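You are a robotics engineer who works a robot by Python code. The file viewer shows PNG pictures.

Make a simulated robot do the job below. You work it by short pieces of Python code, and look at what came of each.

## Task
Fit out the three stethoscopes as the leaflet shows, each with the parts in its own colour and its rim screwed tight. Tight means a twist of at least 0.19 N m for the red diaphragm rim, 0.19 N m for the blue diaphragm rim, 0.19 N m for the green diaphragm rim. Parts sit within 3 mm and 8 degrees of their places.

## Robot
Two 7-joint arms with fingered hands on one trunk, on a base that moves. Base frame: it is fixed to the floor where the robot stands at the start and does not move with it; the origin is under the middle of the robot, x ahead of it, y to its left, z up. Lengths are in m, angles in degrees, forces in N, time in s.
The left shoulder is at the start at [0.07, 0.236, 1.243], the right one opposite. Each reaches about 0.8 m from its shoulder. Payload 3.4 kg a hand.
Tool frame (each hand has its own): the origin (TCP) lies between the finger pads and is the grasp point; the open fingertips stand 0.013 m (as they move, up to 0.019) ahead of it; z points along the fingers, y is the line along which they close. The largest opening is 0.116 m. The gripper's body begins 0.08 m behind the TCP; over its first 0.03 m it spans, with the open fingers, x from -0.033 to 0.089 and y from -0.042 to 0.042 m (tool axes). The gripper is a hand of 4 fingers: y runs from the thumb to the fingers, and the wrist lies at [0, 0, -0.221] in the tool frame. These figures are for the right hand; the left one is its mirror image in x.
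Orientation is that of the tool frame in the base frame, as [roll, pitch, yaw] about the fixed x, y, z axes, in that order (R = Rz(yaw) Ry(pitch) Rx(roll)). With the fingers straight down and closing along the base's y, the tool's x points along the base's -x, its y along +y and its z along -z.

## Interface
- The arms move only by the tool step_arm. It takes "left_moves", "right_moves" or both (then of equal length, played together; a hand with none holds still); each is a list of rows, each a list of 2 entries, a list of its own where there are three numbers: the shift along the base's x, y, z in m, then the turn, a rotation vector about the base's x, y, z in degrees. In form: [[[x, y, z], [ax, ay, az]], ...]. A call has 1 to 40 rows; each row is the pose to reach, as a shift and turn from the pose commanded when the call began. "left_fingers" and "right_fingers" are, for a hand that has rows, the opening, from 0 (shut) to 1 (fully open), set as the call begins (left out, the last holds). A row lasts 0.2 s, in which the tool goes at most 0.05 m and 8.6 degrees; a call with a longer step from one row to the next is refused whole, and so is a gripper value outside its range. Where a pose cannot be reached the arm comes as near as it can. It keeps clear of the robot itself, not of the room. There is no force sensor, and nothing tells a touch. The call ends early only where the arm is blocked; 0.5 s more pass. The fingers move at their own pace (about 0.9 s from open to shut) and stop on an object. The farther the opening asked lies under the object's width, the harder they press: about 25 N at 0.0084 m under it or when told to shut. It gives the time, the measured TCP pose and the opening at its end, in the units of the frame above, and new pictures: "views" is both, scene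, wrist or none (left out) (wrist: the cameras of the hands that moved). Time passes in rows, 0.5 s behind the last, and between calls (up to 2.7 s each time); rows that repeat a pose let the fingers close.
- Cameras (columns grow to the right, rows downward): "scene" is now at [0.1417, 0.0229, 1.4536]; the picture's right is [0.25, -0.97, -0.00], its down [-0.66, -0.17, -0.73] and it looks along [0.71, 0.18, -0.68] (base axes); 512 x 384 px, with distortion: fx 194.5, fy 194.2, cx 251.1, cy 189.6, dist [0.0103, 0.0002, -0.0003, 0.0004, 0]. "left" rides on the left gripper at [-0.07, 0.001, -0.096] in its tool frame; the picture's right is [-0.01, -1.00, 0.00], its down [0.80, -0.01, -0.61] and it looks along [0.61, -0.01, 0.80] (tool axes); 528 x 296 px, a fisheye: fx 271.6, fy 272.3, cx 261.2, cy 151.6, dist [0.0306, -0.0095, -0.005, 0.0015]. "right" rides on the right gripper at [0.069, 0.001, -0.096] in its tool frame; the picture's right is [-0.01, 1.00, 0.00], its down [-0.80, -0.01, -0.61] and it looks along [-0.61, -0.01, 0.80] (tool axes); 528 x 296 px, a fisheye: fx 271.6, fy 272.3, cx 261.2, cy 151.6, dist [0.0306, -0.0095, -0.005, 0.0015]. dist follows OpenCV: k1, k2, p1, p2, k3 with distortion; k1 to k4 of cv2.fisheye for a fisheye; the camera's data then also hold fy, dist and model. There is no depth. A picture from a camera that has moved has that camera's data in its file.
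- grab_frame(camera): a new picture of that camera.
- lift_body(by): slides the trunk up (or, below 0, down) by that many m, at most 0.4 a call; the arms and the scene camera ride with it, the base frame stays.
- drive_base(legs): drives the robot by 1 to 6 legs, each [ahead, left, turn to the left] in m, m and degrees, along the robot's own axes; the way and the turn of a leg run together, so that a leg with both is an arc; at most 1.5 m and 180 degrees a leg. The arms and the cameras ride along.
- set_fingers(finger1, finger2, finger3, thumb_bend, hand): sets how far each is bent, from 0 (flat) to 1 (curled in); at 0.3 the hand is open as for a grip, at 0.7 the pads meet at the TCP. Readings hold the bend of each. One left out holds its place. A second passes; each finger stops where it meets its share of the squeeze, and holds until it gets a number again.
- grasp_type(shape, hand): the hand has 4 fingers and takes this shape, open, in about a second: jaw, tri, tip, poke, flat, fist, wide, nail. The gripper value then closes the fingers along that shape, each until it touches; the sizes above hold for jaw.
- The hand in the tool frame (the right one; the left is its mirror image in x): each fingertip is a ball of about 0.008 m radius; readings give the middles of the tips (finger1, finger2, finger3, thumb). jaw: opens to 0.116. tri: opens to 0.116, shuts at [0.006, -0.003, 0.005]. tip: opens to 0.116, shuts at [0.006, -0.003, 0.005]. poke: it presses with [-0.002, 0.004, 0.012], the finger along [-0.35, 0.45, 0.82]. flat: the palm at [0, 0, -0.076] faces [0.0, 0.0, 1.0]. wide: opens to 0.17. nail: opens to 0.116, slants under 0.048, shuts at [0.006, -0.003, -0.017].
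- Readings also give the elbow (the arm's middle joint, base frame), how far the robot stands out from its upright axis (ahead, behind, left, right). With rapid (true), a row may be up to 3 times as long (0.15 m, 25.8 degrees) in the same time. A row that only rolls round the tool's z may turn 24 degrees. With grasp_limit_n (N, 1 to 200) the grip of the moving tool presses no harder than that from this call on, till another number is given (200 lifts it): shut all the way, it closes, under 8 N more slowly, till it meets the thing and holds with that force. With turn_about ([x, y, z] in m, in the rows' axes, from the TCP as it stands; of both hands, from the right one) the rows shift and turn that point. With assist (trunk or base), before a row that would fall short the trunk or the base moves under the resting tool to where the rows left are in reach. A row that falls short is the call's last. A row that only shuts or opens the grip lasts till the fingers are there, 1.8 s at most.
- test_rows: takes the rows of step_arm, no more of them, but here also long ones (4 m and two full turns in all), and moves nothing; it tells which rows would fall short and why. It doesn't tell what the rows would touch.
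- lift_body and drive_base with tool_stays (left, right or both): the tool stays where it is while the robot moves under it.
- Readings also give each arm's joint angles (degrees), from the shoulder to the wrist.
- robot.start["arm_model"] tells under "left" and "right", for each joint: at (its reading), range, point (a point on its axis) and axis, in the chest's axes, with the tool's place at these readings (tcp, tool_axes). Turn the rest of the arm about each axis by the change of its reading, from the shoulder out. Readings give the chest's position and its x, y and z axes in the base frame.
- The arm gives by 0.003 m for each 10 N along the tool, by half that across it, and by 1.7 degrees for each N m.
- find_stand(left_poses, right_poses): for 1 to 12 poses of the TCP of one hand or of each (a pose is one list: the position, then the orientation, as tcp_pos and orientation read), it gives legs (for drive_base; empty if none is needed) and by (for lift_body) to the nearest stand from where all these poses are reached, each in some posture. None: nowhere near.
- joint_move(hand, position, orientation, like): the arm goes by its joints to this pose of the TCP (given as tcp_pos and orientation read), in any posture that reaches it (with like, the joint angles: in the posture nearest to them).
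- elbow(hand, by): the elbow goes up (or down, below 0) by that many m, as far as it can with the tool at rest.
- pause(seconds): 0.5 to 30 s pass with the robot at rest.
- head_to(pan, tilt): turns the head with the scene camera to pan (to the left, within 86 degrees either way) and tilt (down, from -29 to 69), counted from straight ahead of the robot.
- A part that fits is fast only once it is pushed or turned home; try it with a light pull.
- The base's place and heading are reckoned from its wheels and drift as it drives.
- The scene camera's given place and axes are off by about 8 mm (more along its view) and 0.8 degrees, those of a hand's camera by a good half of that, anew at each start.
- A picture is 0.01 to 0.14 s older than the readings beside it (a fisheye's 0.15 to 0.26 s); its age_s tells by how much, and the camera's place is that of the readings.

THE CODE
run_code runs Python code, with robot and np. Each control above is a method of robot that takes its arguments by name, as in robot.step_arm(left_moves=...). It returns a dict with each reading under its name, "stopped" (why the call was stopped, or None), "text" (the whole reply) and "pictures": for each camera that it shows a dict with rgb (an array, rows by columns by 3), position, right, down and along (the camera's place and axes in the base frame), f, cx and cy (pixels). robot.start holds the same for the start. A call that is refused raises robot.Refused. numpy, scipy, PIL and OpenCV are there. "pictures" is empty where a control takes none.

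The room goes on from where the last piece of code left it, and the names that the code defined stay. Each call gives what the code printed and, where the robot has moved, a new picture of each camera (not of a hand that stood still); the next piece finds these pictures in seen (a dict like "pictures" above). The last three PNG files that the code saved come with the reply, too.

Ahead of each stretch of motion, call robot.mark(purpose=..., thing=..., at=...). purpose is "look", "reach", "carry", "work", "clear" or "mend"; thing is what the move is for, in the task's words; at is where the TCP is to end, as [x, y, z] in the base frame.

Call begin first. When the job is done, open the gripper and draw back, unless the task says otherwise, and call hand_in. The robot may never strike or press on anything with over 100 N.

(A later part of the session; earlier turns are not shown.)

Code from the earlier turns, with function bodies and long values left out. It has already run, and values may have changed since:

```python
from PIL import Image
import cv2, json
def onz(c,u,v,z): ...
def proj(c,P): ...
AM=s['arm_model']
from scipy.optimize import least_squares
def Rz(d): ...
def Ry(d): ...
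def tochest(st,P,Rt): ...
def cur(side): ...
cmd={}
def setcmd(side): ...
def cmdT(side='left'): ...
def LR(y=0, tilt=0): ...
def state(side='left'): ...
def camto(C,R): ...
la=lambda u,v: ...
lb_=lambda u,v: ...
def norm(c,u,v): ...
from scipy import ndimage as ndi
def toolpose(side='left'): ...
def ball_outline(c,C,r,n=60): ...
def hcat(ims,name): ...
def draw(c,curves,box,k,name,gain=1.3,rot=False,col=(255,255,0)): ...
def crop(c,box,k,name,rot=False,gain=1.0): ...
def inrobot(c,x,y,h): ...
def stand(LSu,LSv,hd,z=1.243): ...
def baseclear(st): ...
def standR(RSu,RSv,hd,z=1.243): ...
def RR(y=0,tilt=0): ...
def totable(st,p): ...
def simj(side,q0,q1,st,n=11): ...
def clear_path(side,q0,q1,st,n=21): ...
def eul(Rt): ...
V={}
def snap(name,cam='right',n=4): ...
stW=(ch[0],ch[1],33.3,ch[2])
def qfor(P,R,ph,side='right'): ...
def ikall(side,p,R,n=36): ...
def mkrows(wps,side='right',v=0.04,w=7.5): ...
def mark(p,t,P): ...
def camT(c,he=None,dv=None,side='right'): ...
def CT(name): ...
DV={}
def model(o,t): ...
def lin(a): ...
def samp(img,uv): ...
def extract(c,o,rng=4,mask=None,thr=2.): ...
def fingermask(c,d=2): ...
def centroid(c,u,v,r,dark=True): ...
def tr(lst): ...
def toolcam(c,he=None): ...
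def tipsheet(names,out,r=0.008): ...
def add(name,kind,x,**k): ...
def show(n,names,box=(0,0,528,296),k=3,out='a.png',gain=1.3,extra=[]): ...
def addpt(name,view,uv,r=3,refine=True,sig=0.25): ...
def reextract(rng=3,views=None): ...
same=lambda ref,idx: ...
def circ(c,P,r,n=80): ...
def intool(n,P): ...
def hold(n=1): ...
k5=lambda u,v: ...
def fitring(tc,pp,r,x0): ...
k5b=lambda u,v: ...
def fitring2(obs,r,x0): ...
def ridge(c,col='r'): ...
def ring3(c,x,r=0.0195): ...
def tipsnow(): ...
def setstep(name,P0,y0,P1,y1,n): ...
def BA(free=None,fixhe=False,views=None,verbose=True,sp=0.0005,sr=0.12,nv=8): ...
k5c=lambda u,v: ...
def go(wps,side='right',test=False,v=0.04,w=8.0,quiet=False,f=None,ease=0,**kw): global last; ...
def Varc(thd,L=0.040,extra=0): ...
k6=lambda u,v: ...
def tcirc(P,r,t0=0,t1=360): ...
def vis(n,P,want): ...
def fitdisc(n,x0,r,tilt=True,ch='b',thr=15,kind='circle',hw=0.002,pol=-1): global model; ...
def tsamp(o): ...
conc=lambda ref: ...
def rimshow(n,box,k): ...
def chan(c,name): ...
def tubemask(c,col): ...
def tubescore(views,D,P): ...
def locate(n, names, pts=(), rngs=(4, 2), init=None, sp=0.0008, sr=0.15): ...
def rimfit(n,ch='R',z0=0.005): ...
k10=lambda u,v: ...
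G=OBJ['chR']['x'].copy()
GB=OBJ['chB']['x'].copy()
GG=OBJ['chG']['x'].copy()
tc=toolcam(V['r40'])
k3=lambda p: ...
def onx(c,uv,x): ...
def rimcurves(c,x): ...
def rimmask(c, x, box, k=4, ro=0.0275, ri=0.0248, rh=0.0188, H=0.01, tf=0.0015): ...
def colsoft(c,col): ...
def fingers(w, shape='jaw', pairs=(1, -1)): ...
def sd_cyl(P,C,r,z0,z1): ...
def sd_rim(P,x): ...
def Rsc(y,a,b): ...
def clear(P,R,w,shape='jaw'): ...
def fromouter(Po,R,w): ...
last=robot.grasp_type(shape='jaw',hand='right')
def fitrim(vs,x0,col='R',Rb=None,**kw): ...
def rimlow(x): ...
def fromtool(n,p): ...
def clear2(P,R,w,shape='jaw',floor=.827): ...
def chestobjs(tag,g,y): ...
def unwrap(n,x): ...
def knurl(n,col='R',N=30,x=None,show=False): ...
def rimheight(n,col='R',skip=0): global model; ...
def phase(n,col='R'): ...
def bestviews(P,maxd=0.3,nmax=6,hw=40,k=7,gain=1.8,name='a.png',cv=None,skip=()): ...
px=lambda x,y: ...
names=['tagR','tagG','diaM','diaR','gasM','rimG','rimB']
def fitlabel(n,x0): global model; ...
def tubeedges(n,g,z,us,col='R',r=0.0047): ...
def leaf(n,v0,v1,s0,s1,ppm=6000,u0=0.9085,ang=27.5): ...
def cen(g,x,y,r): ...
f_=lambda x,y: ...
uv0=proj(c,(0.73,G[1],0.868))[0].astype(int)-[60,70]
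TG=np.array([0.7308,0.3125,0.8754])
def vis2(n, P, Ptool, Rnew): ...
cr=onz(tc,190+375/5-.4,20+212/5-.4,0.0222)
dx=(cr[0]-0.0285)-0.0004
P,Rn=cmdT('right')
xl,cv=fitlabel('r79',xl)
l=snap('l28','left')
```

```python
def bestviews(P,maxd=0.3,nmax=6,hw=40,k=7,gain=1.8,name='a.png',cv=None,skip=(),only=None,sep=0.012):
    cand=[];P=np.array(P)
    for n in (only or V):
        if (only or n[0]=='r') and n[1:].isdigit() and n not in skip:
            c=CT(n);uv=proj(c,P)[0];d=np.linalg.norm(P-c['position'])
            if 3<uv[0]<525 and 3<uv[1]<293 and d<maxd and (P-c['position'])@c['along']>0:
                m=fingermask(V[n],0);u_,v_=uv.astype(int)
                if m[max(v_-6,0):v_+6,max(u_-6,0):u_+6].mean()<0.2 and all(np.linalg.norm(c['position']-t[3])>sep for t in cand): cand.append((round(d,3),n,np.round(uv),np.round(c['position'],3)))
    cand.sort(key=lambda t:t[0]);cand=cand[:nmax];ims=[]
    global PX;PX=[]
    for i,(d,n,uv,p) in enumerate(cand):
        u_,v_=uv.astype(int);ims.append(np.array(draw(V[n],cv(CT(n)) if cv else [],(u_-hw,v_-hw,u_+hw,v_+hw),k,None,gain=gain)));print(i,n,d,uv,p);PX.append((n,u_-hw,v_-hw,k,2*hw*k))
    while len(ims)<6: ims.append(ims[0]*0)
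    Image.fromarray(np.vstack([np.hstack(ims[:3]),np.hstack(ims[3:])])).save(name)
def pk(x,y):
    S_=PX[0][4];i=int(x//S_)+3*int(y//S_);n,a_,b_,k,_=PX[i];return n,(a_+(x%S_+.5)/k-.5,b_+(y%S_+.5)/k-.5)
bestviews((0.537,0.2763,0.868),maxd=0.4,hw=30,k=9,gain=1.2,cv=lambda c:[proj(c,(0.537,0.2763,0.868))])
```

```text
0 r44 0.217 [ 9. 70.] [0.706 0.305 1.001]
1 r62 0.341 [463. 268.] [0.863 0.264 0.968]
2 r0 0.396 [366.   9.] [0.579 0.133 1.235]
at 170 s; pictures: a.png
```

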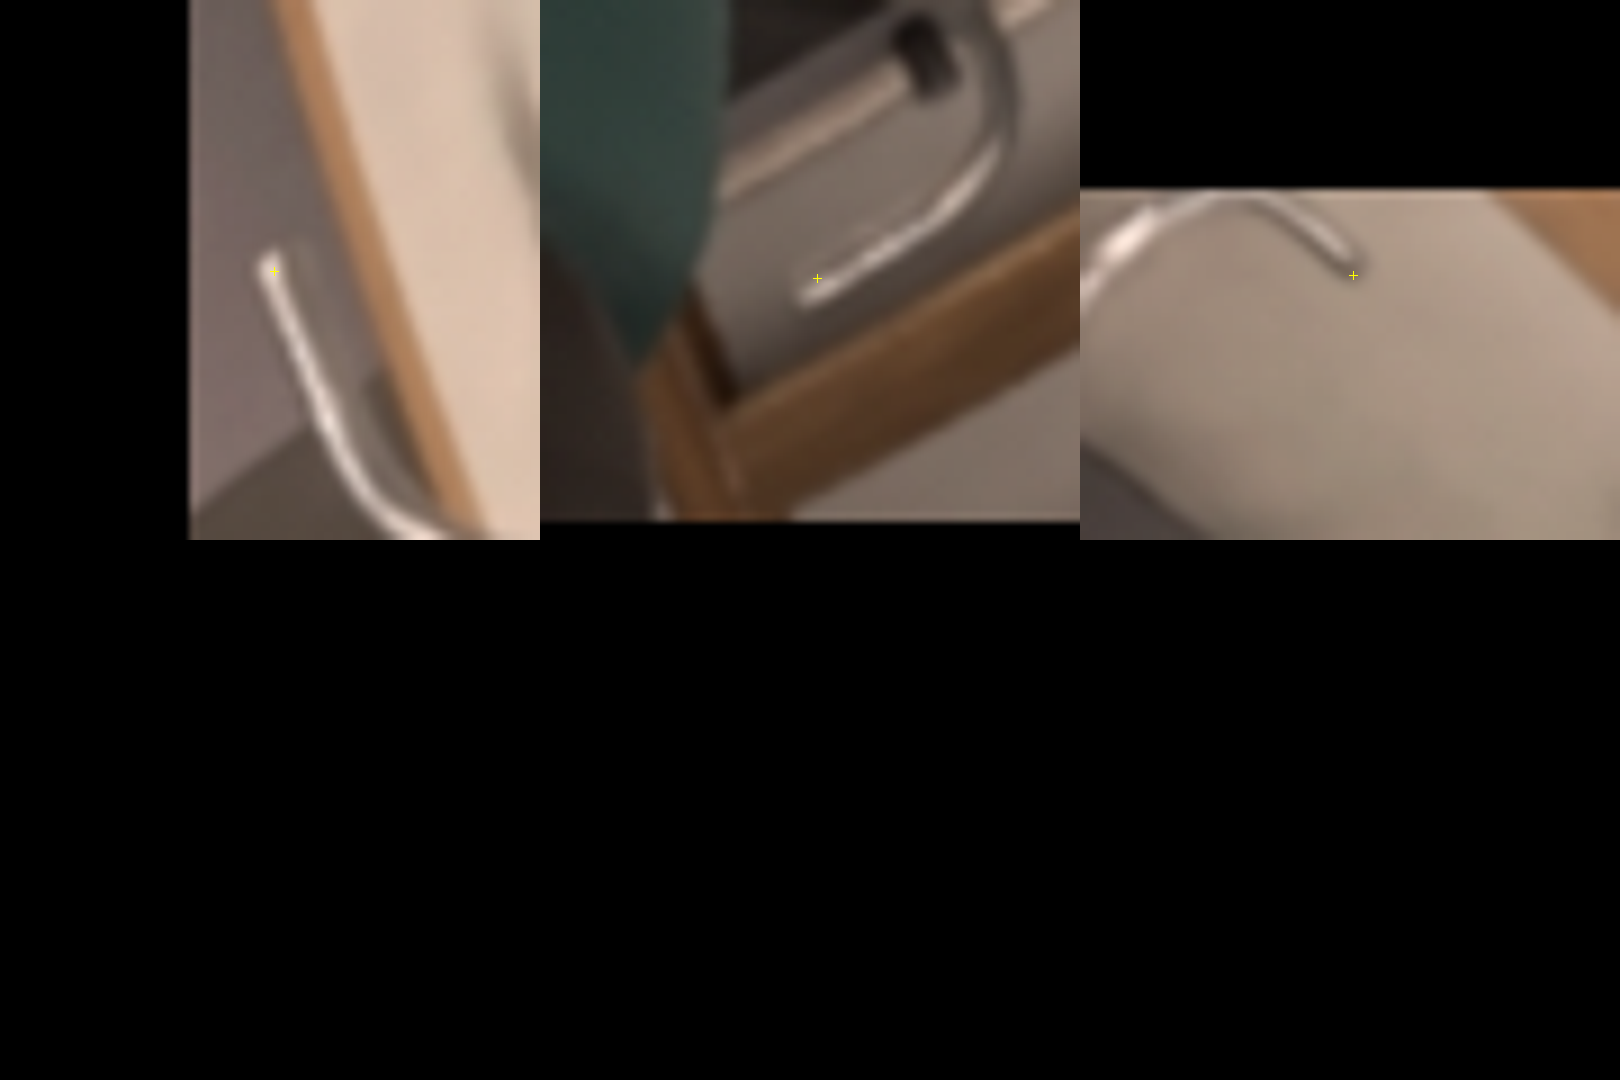

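```python
PROF=np.array([(-9,2.5),(-8.5,3.9),(-7.5,5.2),(-6,6.2),(-4,6.8),(-1,7),(2,6.9),(5,6.5),(7.5,5.6),(9,4.6)])*1e-3
def tipR(yaw,pitch): return Rz(yaw)@Ry(pitch)
def tiphull(c,C,R,prof=None):
    prof=PROF if prof is None else prof
    t=np.linspace(0,2*np.pi,40,endpoint=False)
    X=np.vstack([np.stack([s_+0*t,r*np.cos(t),r*np.sin(t)],1) for s_,r in prof])@R.T+C
    uv=proj(c,X);h=cv2.convexHull(uv.astype(np.float32))[:,0];return np.vstack([h,h[:1]]).astype(float)
def tipedges(c,C,R,col,rng,mask,prof=None):
    h=tiphull(c,C,R,prof);L=np.r_[0,np.cumsum(np.linalg.norm(np.diff(h,axis=0),axis=1))];s_=np.linspace(0,L[-1],48,endpoint=False)
    f=lambda s:np.stack([np.interp(s%L[-1],L,h[:,0]),np.interp(s%L[-1],L,h[:,1])],1)
    uv=f(s_);tg=f(s_+1.5)-f(s_-1.5);tg/=np.linalg.norm(tg,axis=1)[:,None];n=np.stack([tg[:,1],-tg[:,0]],1);n*=np.sign(((uv-uv.mean(0))*n).sum(1))[:,None]
    a=c['rgbf'];img={'R':a[...,0]-1.75*a[...,1],'B':a[...,2]-0.7*a[...,0],'G':a[...,1]-0.62*a[...,0]-0.3*a[...,2]}[col];out=[]
    for p,q in zip(uv,n):
        if not(3<p[0]<524 and 2<p[1]<293): continue
        pp=np.round(p+q*2).astype(int)
        if mask is not None and (mask[int(round(p[1])),int(round(p[0]))] or mask[np.clip(pp[1],0,295),np.clip(pp[0],0,527)]): continue
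        ss=np.arange(-rng-2,rng+2,0.05);g=-ndi.gaussian_filter1d(samp(img,p+ss[:,None]*q),10,order=1)*20
        j=np.argmax(np.where(np.abs(ss)<=rng,g,-1e9))
        if g[j]<2.5 or abs(ss[j])>rng-0.1: continue
        out.append(p+ss[j]*q)
    return np.array(out).reshape(-1,2)
def hulldist(h,E):
    h32=h[:-1].astype(np.float32)
    a=h[:-1][None];b=h[1:][None];p=E[:,None];t=np.clip(((p-a)*(b-a)).sum(2)/np.maximum(((b-a)**2).sum(2),1e-9),0,1);d=np.linalg.norm(p-a-t[...,None]*(b-a),axis=2).min(1)
    sg=np.array([-np.sign(cv2.pointPolygonTest(h32,(float(e[0]),float(e[1])),False)) for e in E]);return d*sg
def fittip(cams,x0,col,prior=None,rngs=(5,2.5,1.5),shape=False):
    # x: centre, yaw, pitch (deg) [, length scale, radius scale]; the bore is at +s
    x=np.r_[x0,[1,1][:7-len(x0)]].astype(float);x00=x.copy();prior=np.array(prior if prior is not None else [.01,.01,.01,15,5])
    pr=np.r_[prior,[0.2,0.2] if shape else [1e-4,1e-4]];sc=np.array([1e-3]*3+[2,2,.05,.05])
    ms=[fingermask(c,0) for c in cams]
    for rng in rngs:
        E=[tipedges(c,x[:3],tipR(*x[3:5]),col,rng,m,PROF*x[5:]) for c,m in zip(cams,ms)]
        def res(y):
            z=x+y*sc;return np.concatenate([hulldist(tiphull(c,z[:3],tipR(*z[3:5]),PROF*z[5:]),e) for c,e in zip(cams,E) if len(e)]+[(z-x00)/pr*0.5])
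        so=least_squares(res,np.zeros(7)+1e-6,loss='soft_l1',f_scale=0.4,jac=lambda y:np.stack([(res(y+.02*e)-res(y-.02*e))/.04 for e in np.eye(7)],1),max_nfev=12);x=x+so.x*sc
    print('tip',np.round(x[:3]*1e3,1),np.round(x[3:],2),[len(e) for e in E],'med',round(float(np.median(np.abs(so.fun))),2));return x
locate('r74',names,rngs=(4,2,1.5),sp=0.002,sr=0.25,init=DV['r73'])
TIP={}
for nm,col,x0,vs in [('R1','R',(0.632,-0.241,0.833),['r72','r73','r74']),('G1','G',(0.632,-0.209,0.833),['r72','r73','r74','r4','r3','r2']),('R2','R',(0.6668,-0.1958,0.833),['r4','r2','r23','r22']),('B1','B',(0.6286,-0.1453,0.833),['r72','r73','r74','r4','r3','r2']),('G2','G',(0.632,-0.273,0.833),['r72','r73','r74','r37']),('B2','B',(0.632,-0.304,0.833),['r72','r73','r74','r37'])]:
    print(nm,end=' ');TIP[nm]=fittip([CT(n) for n in vs],[*x0,0,0],col,prior=[.01,.01,.001,15,3],shape=True)
c=CT('r73');draw(c,[tiphull(c,x[:3],tipR(*x[3:5]),PROF*x[5:]) for x in TIP.values()],(70,0,500,130),4,'a.png')
c=CT('r4');draw(c,[tiphull(c,x[:3],tipR(*x[3:5]),PROF*x[5:]) for x in TIP.values()],(210,180,400,296),8,'b.png')
```

```text
r74 dv [1.  0.1 0.1] [-0.2   0.06 -0.02] {'tagR': 28, 'tagG': 10, 'diaM': 48, 'diaR': 27, 'gasM': 35, 'rimG': 25, 'rimB': 10}
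R1 tip [ 632. -241.  833.] [-0. -0.  1.  1.] [16, 8, 10] med 0.89
G1 tip [ 632. -209.  833.] [-0. -0.  1.  1.] [40, 35, 32, 42, 45, 43] med 0.5
R2 tip [ 666.8 -195.8  833. ] [ 0. -0.  1.  1.] [45, 48, 48, 48] med 0.3
B1 tip [ 628.6 -145.3  833. ] [-0. -0.  1.  1.] [39, 28, 27, 48, 48, 48] med 0.4
G2 tip [ 632. -273.  833.] [-0. -0.  1.  1.] [11, 6, 8, 1] med 0.79
B2 tip [ 632. -304.  833.] [-0. -0.  1.  1.] [11, 6, 7, 3] med 0.77
at 170 s; pictures: a.png, b.png
```

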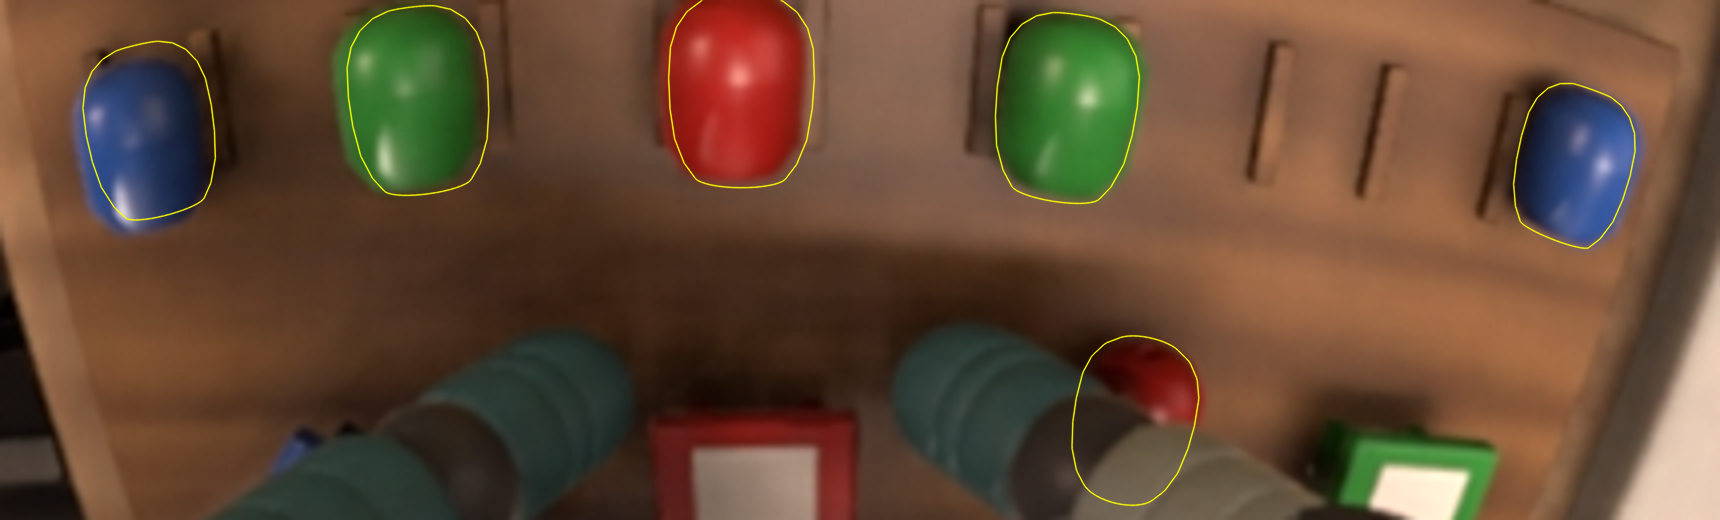

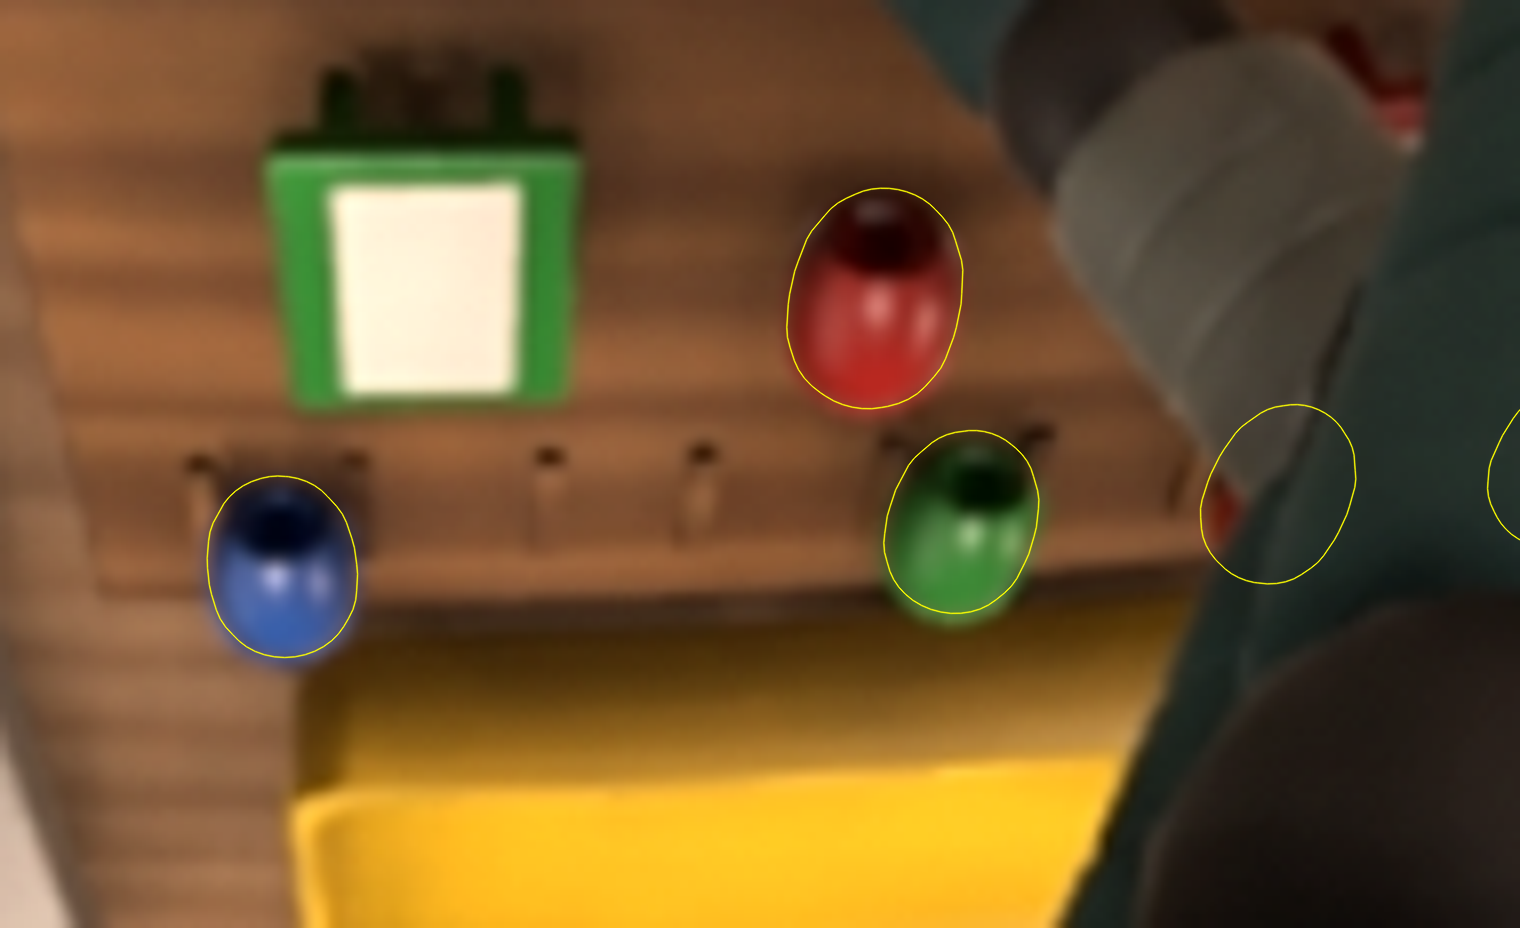

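```python
def tipedges(c,C,R,col,rng,mask,prof=None):
    h=tiphull(c,C,R,prof);L=np.r_[0,np.cumsum(np.linalg.norm(np.diff(h,axis=0),axis=1))];s_=np.linspace(0,L[-1],48,endpoint=False)
    f=lambda s:np.stack([np.interp(s%L[-1],L,h[:,0]),np.interp(s%L[-1],L,h[:,1])],1)
    uv=f(s_);tg=f(s_+1.5)-f(s_-1.5);tg/=np.linalg.norm(tg,axis=1)[:,None];n=np.stack([tg[:,1],-tg[:,0]],1);n*=np.sign(((uv-uv.mean(0))*n).sum(1))[:,None]
    a=c['rgbf'];img={'R':a[...,0]-1.75*a[...,1],'B':a[...,2]-0.7*a[...,0],'G':a[...,1]-0.62*a[...,0]-0.3*a[...,2]}[col];out=[]
    for p,q in zip(uv,n):
        if not(3<p[0]<524 and 2<p[1]<293): continue
        pp=np.round(p+q*2).astype(int)
        if mask is not None and (mask[int(round(p[1])),int(round(p[0]))] or mask[np.clip(pp[1],0,295),np.clip(pp[0],0,527)]): continue
        ss=np.arange(-rng-3,rng+3,0.1);pts=p+ss[:,None]*q;pr=ndi.map_coordinates(img,[pts[:,1],pts[:,0]],order=1,mode='nearest');g=-ndi.gaussian_filter1d(pr,7,order=1)*10
        j=np.argmax(np.where(np.abs(ss)<=rng,g,-1e9))
        if g[j]<2.5 or abs(ss[j])>rng-0.1: continue
        out.append(p+ss[j]*q)
    return np.array(out).reshape(-1,2)
def fittip(cams,x0,col,prior=None,rngs=(5,2.5,1.5),shape=False,quiet=False):
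    x=np.r_[x0,[1,1][:7-len(x0)]].astype(float);x00=x.copy();prior=np.array(prior if prior is not None else [.01,.01,.01,15,5])
    pr=np.r_[prior,[0.2,0.2] if shape else [1e-4,1e-4]];sc=np.array([1e-3]*3+[2,2,.05,.05])
    ms=[fingermask(c,0) for c in cams]
    for rng in rngs:
        E=[tipedges(c,x[:3],tipR(*x[3:5]),col,rng,m,PROF*x[5:]) for c,m in zip(cams,ms)]
        def res(z): return np.concatenate([hulldist(tiphull(c,z[:3],tipR(*z[3:5]),PROF*z[5:]),e) for c,e in zip(cams,E) if len(e)]+[np.zeros(0)])
        for it in range(4):
            r0=res(x);J=np.stack([(res(x+.05*e*sc)-res(x-.05*e*sc))/.1 for e in np.eye(7)],1);w=1/np.sqrt(1+(r0/0.5)**2)
            Hp=np.diag((sc/pr)**2);x=x+sc*np.linalg.solve(J.T@(J*w[:,None])+Hp,-J.T@(w*r0)-(sc/pr)*((x-x00)/pr))
    if not quiet: print('tip',np.round(x[:3]*1e3,1),np.round(x[3:],2),[len(e) for e in E],'med',round(float(np.median(np.abs(res(x)))),2))
    return x
for nm,col,x0,vs in [('R1','R',(0.631,-0.2415,0.833),['r72','r73','r74']),('G1','G',(0.631,-0.209,0.833),['r72','r73','r74','r4','r3','r2']),('R2','R',(0.6668,-0.1958,0.833),['r4','r2','r23','r22']),('B1','B',(0.6286,-0.1453,0.833),['r72','r73','r74','r4','r3','r2']),('G2','G',(0.632,-0.274,0.833),['r72','r73','r74']),('B2','B',(0.634,-0.3055,0.833),['r72','r73','r74'])]:
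    print(nm,end=' ');TIP[nm]=fittip([CT(n) for n in vs],[*x0,0,0],col,prior=[.01,.01,.0005,15,2],shape=True)
c=CT('r73');draw(c,[tiphull(c,x[:3],tipR(*x[3:5]),PROF*x[5:]) for x in TIP.values()],(70,0,500,130),4,'a.png')
c=CT('r4');draw(c,[tiphull(c,x[:3],tipR(*x[3:5]),PROF*x[5:]) for x in TIP.values()],(210,180,400,296),8,'b.png')
```

```text
R1 tip [ 631.5 -241.8  832.9] [-0.46  0.11  0.99  0.99] [35, 37, 43] med 0.21
G1 tip [ 631.6 -208.9  833.8] [-3.83 -0.57  0.96  0.99] [40, 48, 48, 48, 48, 48] med 0.29
R2 tip [ 667.  -195.5  833.5] [0.79 0.31 0.96 0.97] [46, 45, 48, 48] med 0.18
B1 tip [ 628.6 -145.2  833.7] [-3.13  0.79  0.95  0.99] [48, 48, 46, 48, 48, 48] med 0.3
G2 tip [ 631.5 -274.2  833.2] [0.22 0.17 0.98 1.  ] [37, 42, 48] med 0.3
B2 tip [ 633.4 -305.3  833.6] [-2.75  0.09  0.97  1.  ] [48, 48, 48] med 0.4
at 170 s; pictures: a.png, b.png
```

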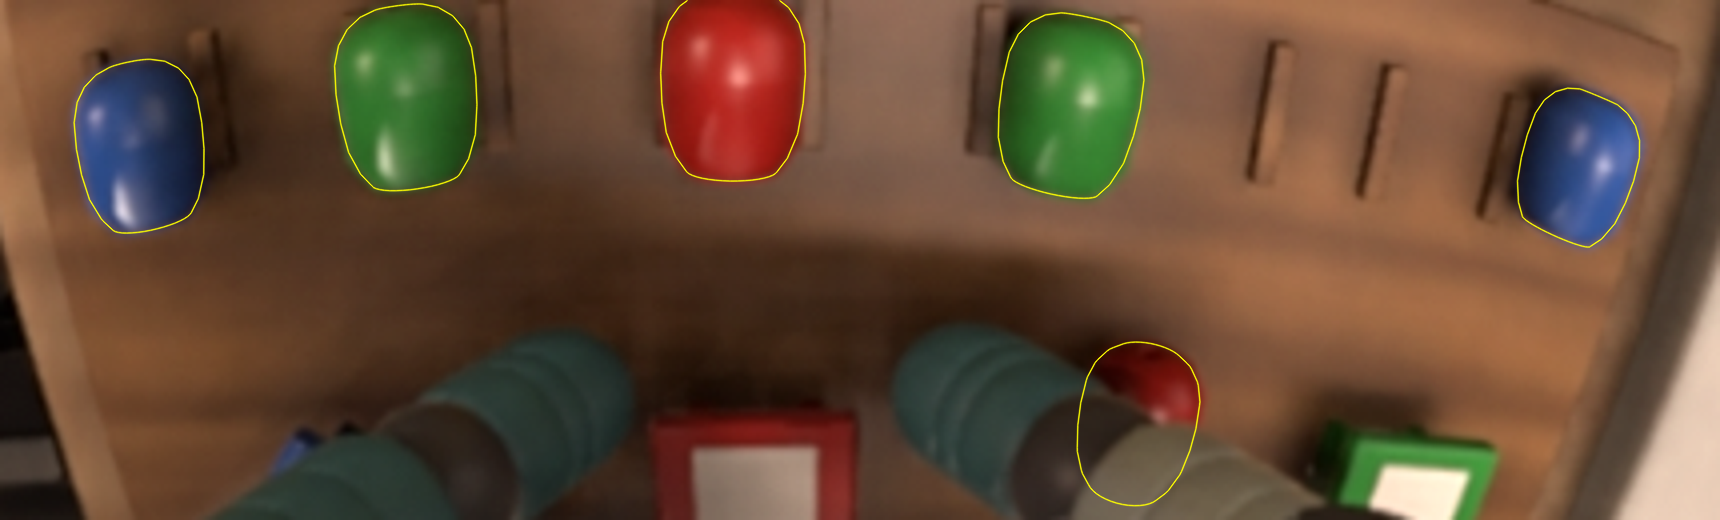

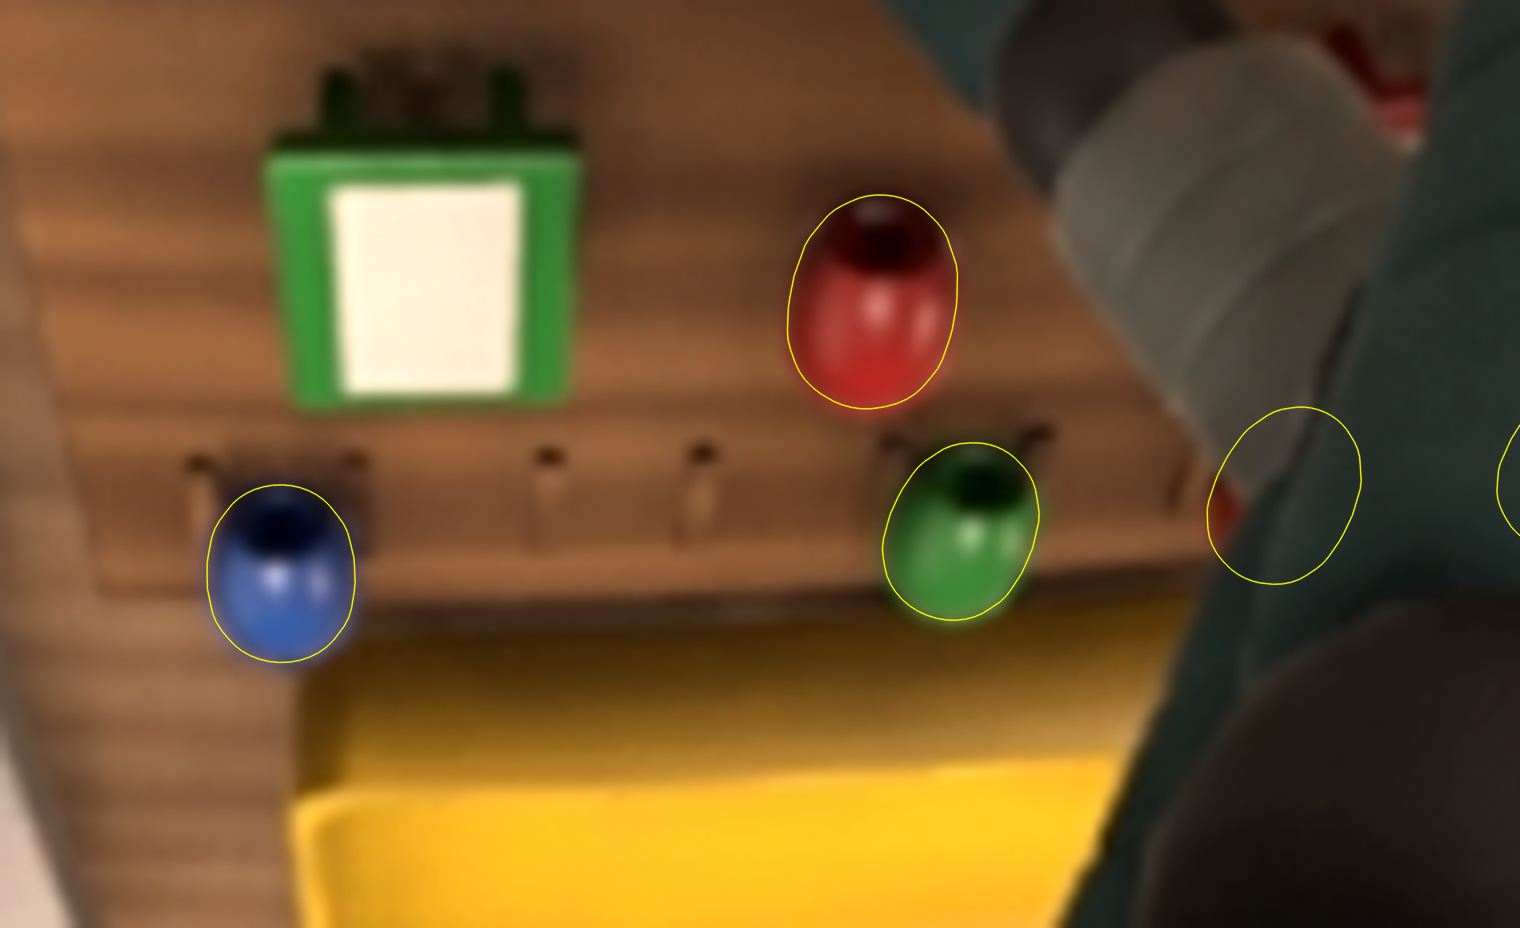

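```python
PROF=PROF*[0.97,0.99]
GP=np.array([-0.0187,0.0005,0.005])
def atgrip(Pb,R): return np.array(Pb)-R@GP
Re=Rsc(0,0,20);print(np.round(Re@np.array([0.038,0,0]),4))
P,Rn=cmdT('right');t1=TIP['R1'][:3]
Pb=np.array([t1[0]-0.0005,t1[1],0.837])
path=[((0.725,0.27,0.925),RR(-160),0.04,8.5),(atgrip(Pb+[0.005,0.03,0.075],Re),Rsc(-10,0,17),0.04,8.4),(atgrip(Pb+[0,0,0.024],Re),Re,0.025)]
go([(P+[0,0,0.02],Rn)]+path,test=True)
mark('clear','red tag',P+[0,0,0.02])
go([(P,Rn),(P+[0,0,0.02],Rn,0.012)],f=0.028/0.116,grasp_limit_n=10)
snap('r80');fitlabel('r80',[0,0.001,0.025]);crop(V['r80'],(170,0,360,240),4,'b.png',gain=1.8)
mark('reach','red ear tip',atgrip(Pb,Re))
go(path,f=0.0165/0.116,ease=2)
snap('r81');c=CT('r81');draw(c,[tiphull(c,x[:3],tipR(*x[3:5])) for x in TIP.values()],(0,0,528,296),3,'a.png',gain=1.5)
```

```text
[ 0.0357 -0.      0.013 ]
24 right hand would fall short: row 16, 17, 18, 19, 20, 21 (row 16: joint 4 at its end (1 is at the shoulder); short by 0.009 m and 3.0 degrees; another posture of the arm reaches the last pose; with assist the robot looks for a place from which the rows are in reach)
t 171.5 stopped None tcpT [0.7285 0.3134 0.9021] err mm [-1.3  0.6  0.8] rot err [ 0.01 -0.1   0.  ] w 0.028 q [46.9, 13.0, -44.7, 75.9, -140.3, 103.5, 157.8] elb [0.6167 0.0302 1.0724] chest [0.2311 0.1094 1.243 ]
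label in tool [-0.9  0.6 27.3] rot [-1.1 -0.2  6.1] n 28
t 175.9 stopped None tcpT [ 0.6739 -0.0687  0.9228] err mm [ 27.  172.6  50.7] rot err [  8.25   4.09 -54.06] w 0.0152 q [28.1, 108.1, -61.5, 143.7, -121.5, 64.2, 50.5] elb [ 0.5523 -0.2818  1.3061] chest [0.231  0.1075 1.2441]
at 176 s; pictures: scene, right, b.png, a.png
```

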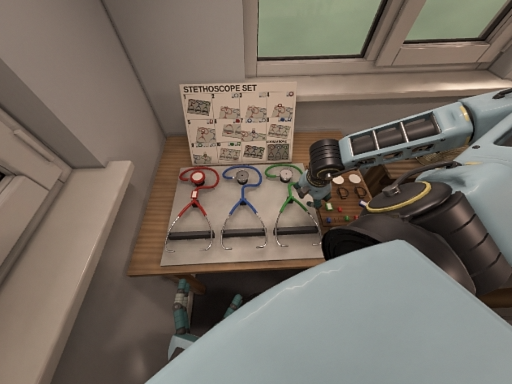

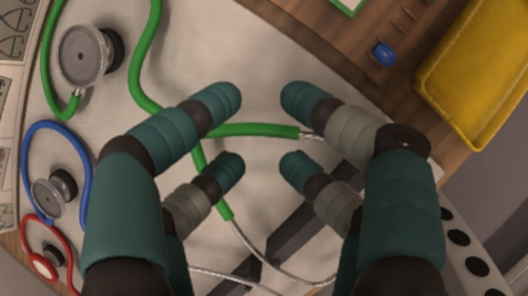

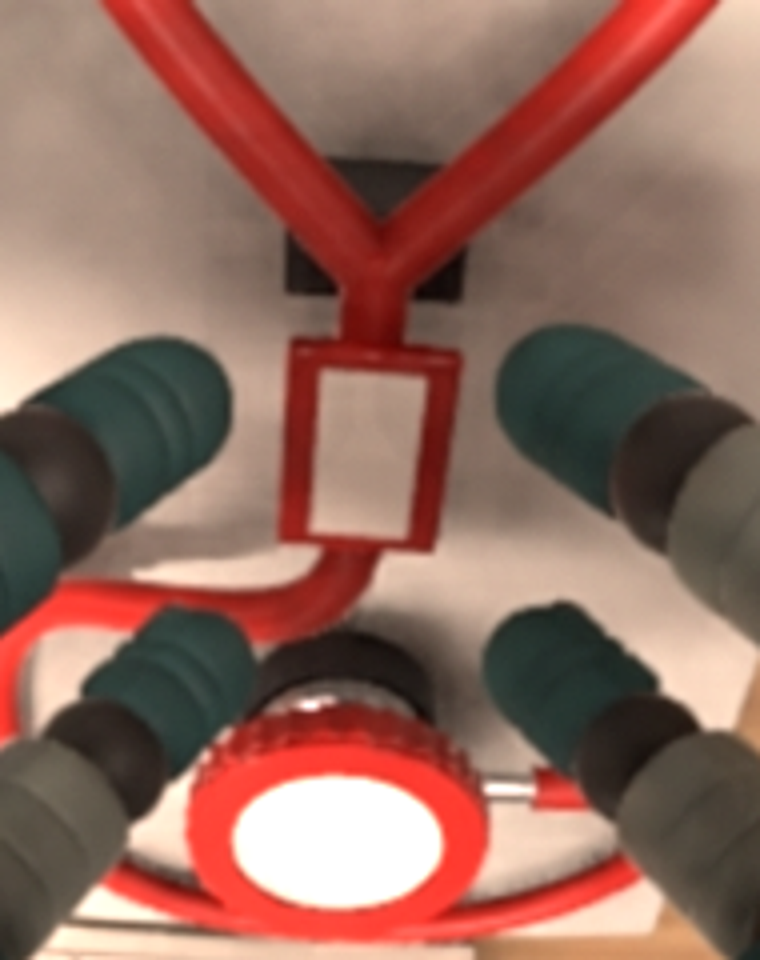

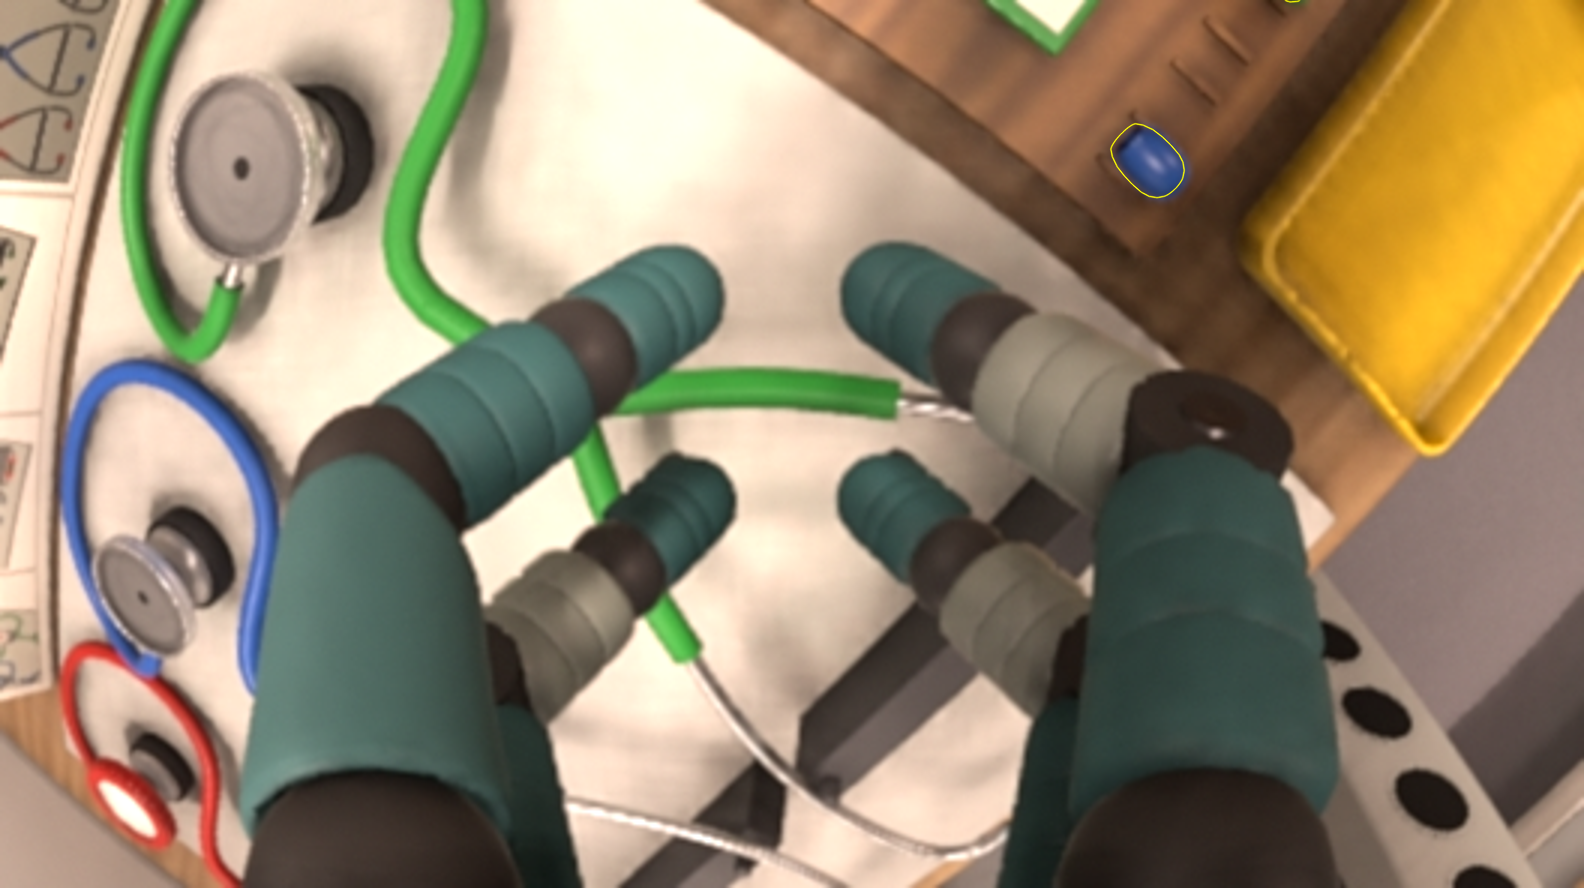

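```python
print(last['text'])
t=robot.test_rows(right_moves=[[[0,0,0],[0,0,0]]]);print(t['text'])
```

```text
time_s: 175.9
left_tcp_pos: [0.3413, 0.3214, 0.9379]
left_orientation: [178.3, 85.1, 176.1]
left_gripper_width: 0.116
left_shape: jaw
left_bend: [0.3, 0.3, 0.3, 0.3]
left_fingertips: [[-0.0191, 0.0656, 0.0046], [0.0192, 0.066, 0.004], [0.0191, -0.0658, 0.0049], [-0.019, -0.0658, 0.0051]]
left_joint angles: [-63.3, 18.5, -22.1, 130.3, -60.0, 25.8, 132.3]
left_elbow: [-0.1407, 0.2598, 1.1002]
right_tcp_pos: [0.6696, 0.1022, 0.9228]
right_orientation: [-174.6, -12.8, -41.2]
right_gripper_width: 0.0152
right_shape: jaw
right_bend: [0.65, 0.64, 0.64, 0.65]
right_fingertips: [[0.0192, 0.0157, 0.0047], [-0.0191, 0.0157, 0.0054], [-0.0184, -0.0161, 0.0049], [0.0198, -0.0159, 0.0049]]
right_joint angles: [28.1, 108.1, -61.5, 143.7, -121.5, 64.2, 50.5]
right_elbow: [0.6053, -0.1345, 1.3061]
right hand out of reach, approached as far as the arm can: row 15 (row 15: joint 4 at its end (1 is at the shoulder); short by 0.009 m and 3.0 degrees)
right joints allow a turn about the tool's z of: [120.0, -250.0]
trunk travel left (down, up): [-0.75, 0.19]
robot x, y, heading: [0.1927, 0.1608, 47.9]
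stands out: [0.325, 0.263, 0.378, 0.575]
chest position: [0.1967, 0.1619, 1.2441]
chest axes: [[0.6718, 0.7407, -0.0001], [-0.7407, 0.6718, 0.0011], [0.0008, -0.0006, 1.0]]
head pan, tilt: [-35.9, 55.1]
every row is in reach
right fingertips at the last pose, as now bent (base frame): [[0.675, 0.078, 0.921], [0.647, 0.102, 0.913], [0.668, 0.126, 0.915], [0.696, 0.102, 0.924]]
at 176 s; pictures: scene
```

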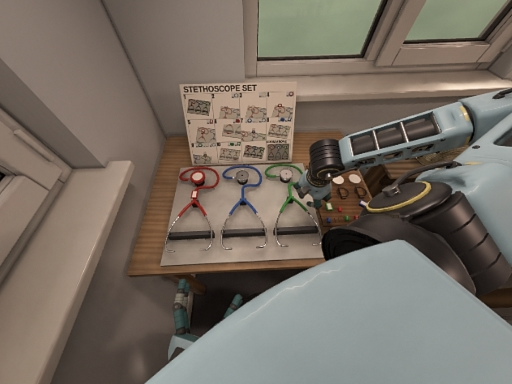

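```python
print(stW,AM['right']['range'])
def endpose(g,sd,back=0.0,up=0.0):
    R=Rsc(90*sd,0,20);return atgrip((0.537,g[1]+sd*(0.036-back),0.8715+up),R),R
poses={}
for k_,x in TIP.items(): poses['tip'+k_]=(atgrip((x[0],x[1],0.837),Re),Re);poses['tip^'+k_]=(atgrip((x[0],x[1],0.90),Re),Re)
for nm,g in (('R',G),('B',GB),('G',GG)):
    for sd in (-1,1): poses['end%s%d'%(nm,sd)]=endpose(g,sd);poses['end^%s%d'%(nm,sd)]=endpose(g,sd,0.012,0.035)
poses['mid']=(atgrip((0.60,-0.08,0.91),Rsc(-30,0,20)),Rsc(-30,0,20));poses['mid2']=(atgrip((0.60,-0.08,0.91),Rsc(30,0,20)),Rsc(30,0,20))
poses['chB']=(np.array([GB[0],GB[1],0.872]),RR(0));poses['chG']=(np.array([GG[0],GG[1],0.872]),RR(0));poses['rimG']=(np.array([0.8538,-0.2254,0.842]),RR(0));poses['rimB']=(np.array([0.8536,-0.1597,0.842]),RR(0));poses['diaR']=(np.array([0.796,-0.2913,0.845]),RR(0))
for k_,(P,R) in poses.items():
    o=[]
    for dz in (0,0.08,0.11,0.14):
        st=(stW[0],stW[1],stW[2],1.243+dz);sol=ikall('right',*tochest(st,P,R),n=36)
        sol=[s_ for s_ in sol if s_[0][5]>0]
        if not sol: o.append('none');continue
        b_=max(sol,key=lambda s_:min(s_[2][:6].min(),40)-0.02*abs(s_[3]));o.append('%3d j4=%3d j6=%3d'%(b_[2][:6].min(),b_[0][3],b_[0][5]))
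    print(k_.ljust(8),' | '.join(o))
```

```text
(np.float64(0.2312632677111676), np.float64(0.11061980386690637), 33.3, np.float64(1.2438)) [[-66.0, 170.0], [-23.0, 147.0], [-147.0, 147.0], [2.0, 144.0], [-164.0, 164.0], [-115.0, 115.0], [-172.0, 172.0]]
tipR1     16 j4=127 j6= 82 |  20 j4=114 j6= 65 |  19 j4=108 j6= 60 |  21 j4=101 j6= 51
tip^R1     9 j4=134 j6=104 |  19 j4=124 j6= 74 |  21 j4=119 j6= 70 |  20 j4=114 j6= 65
tipG1     12 j4=131 j6= 85 |  15 j4=118 j6= 63 |  16 j4=112 j6= 55 |  15 j4=105 j6= 50
tip^G1     4 j4=139 j6=106 |  14 j4=129 j6= 78 |  17 j4=124 j6= 68 |  16 j4=118 j6= 64
tipR2     15 j4=128 j6= 81 |  16 j4=115 j6= 60 |  15 j4=109 j6= 55 |  15 j4=102 j6= 47
tip^R2     7 j4=136 j6=102 |  18 j4=125 j6= 74 |  16 j4=121 j6= 69 |  17 j4=115 j6= 60
tipB1      5 j4=138 j6= 82 |   7 j4=124 j6= 55 |   5 j4=118 j6= 54 |   3 j4=111 j6= 50
tip^B1    -3 j4=147 j6=101 |   8 j4=135 j6= 75 |   9 j4=130 j6= 63 |   7 j4=124 j6= 55
tipG2     21 j4=122 j6= 78 |  29 j4=109 j6= 29 |  28 j4=103 j6= 23 |  22 j4= 97 j6= 52
tip^G2    14 j4=129 j6= 99 |  24 j4=119 j6= 41 |  28 j4=115 j6= 28 |  30 j4=109 j6= 29
tipB2     27 j4=116 j6= 40 |  39 j4=104 j6= 20 |  40 j4= 98 j6= 20 |  26 j4= 91 j6= 58
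tip^B2    20 j4=123 j6= 94 |  29 j4=114 j6= 26 |  34 j4=109 j6= 13 |  39 j4=104 j6= 26
endR-1    28 j4= 95 j6= 86 |  29 j4= 84 j6= 85 |  29 j4= 78 j6= 82 |  29 j4= 72 j6= 85
end^R-1   29 j4= 95 j6= 82 |  28 j4= 86 j6= 82 |  28 j4= 81 j6= 86 |  27 j4= 76 j6= 83
endR1     36 j4=107 j6= 65 |  36 j4= 96 j6= 50 |  34 j4= 91 j6= 47 |  32 j4= 85 j6= 44
end^R1    30 j4=113 j6= 82 |  37 j4=104 j6= 54 |  35 j4= 99 j6= 51 |  33 j4= 94 j6= 48
endB-1    12 j4=131 j6= 99 |  24 j4=119 j6= 84 |  29 j4=114 j6= 81 |  31 j4=108 j6= 78
end^B-1   11 j4=132 j6=103 |  20 j4=123 j6= 87 |  25 j4=118 j6= 84 |  30 j4=113 j6= 81
endB1      5 j4=138 j6= 94 |  16 j4=126 j6= 55 |  14 j4=120 j6= 51 |  11 j4=115 j6= 52
end^B1     0 j4=144 j6=105 |  10 j4=133 j6= 77 |  15 j4=128 j6= 60 |  13 j4=123 j6= 56
endG-1    -7 j4=151 j6=114 |   5 j4=136 j6= 95 |  13 j4=130 j6= 83 |  19 j4=124 j6= 70
end^G-1  -11 j4=155 j6=125 |   1 j4=142 j6=107 |   6 j4=137 j6= 99 |  12 j4=131 j6= 88
endG1     -8 j4=152 j6=104 |   5 j4=138 j6= 86 |  12 j4=131 j6= 73 |  15 j4=125 j6= 65
end^G1   -14 j4=158 j6=114 |   0 j4=144 j6= 94 |   5 j4=138 j6= 85 |  11 j4=132 j6= 80
mid      -12 j4=156 j6=100 |   0 j4=144 j6= 70 |   2 j4=138 j6= 63 |  -1 j4=132 j6= 65
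mid2     -10 j4=154 j6=107 |   1 j4=142 j6= 82 |   7 j4=136 j6= 73 |  11 j4=131 j6= 61
chB       44 j4= 84 j6= 69 |  42 j4= 72 j6= 72 |  41 j4= 66 j6= 73 |  40 j4= 59 j6= 69
chG       46 j4= 97 j6= 68 |  41 j4= 86 j6= 73 |  44 j4= 81 j6= 70 |  44 j4= 75 j6= 66
rimG      42 j4= 70 j6= 72 |  42 j4= 55 j6= 72 |  43 j4= 46 j6= 67 |  31 j4= 33 j6= 64
rimB      42 j4= 77 j6= 72 |  41 j4= 64 j6= 73 |  41 j4= 56 j6= 69 |  42 j4= 46 j6= 64
diaR      47 j4= 78 j6= 49 |  40 j4= 65 j6= 74 |  41 j4= 57 j6= 69 |  41 j4= 48 j6= 65
at 176 s; pictures: none, as the robot has not moved
```

```python
last=robot.lift_body(by=0.11,tool_stays='both')
print(last['stopped'],last['right_joint angles'],last['left_joint angles'],last['chest position'],last['right_tcp_pos'],last['left_tcp_pos'],last['left_orientation'])
cmd['right']=toolpose('right');cmd['left']=toolpose('left')
def tgo(wps,side='right',v=0.04,w=8.0,**kw):
    rows,_=mkrows(wps,side,v,w);t=robot.test_rows(**{side+'_moves':rows})['text'].split('\n')[0]
    if not t.startswith('every row'): print('NOT MOVED:',t);return False
    go(wps,side,v=v,w=w,**kw);return True
path=[(atgrip(Pb+[0.012,0.02,0.06],Re),Rsc(-8,0,18),0.03,8.4),(atgrip(Pb+[0,0,0.024],Re),Re,0.02)]
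go(path,test=True)
```

```text
None [19.8, 90.5, -69.7, 129.1, -140.7, 60.5, 57.4] [-52.0, 8.2, -17.9, 103.4, -52.9, 40.4, 121.4] [0.1969, 0.1641, 1.353] [0.6694, 0.1023, 0.9224] [0.3411, 0.3218, 0.9375] [178.3, 85.2, 176.0]
9 every row is in reach
at 178 s; pictures: scene
```

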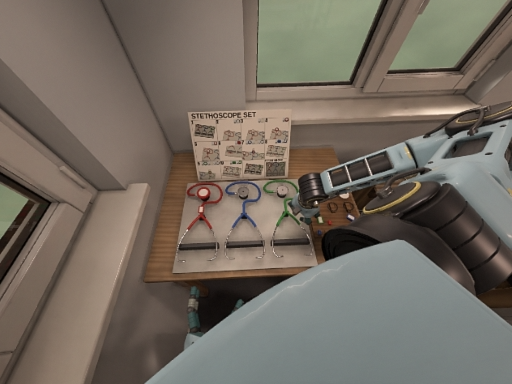

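```python
mark('reach','red ear tip',atgrip(Pb,Re))
tgo(path,f=0.0165/0.116,ease=2)
snap('r82');c=CT('r82');draw(c,[tiphull(c,x[:3],tipR(*x[3:5])) for x in TIP.values()],(0,0,528,296),3,'a.png',gain=1.5)
print(last['right_fingertips'])
```

```text
t 180.8 stopped None tcpT [ 0.6481 -0.2413  0.873 ] err mm [1.3 0.1 0.9] rot err [-0.09 -0.    0.17] w 0.0152 q [80.8, 118.9, -146.6, 113.3, -165.1, 21.5, -7.8] elb [ 0.4546 -0.3228  1.3495] chest [0.2317 0.1066 1.3551]
[[0.0192, 0.0157, 0.0047], [-0.0191, 0.0157, 0.0054], [-0.0184, -0.0161, 0.0049], [0.0198, -0.0159, 0.0049]]
at 181 s; pictures: scene, right, a.png
```

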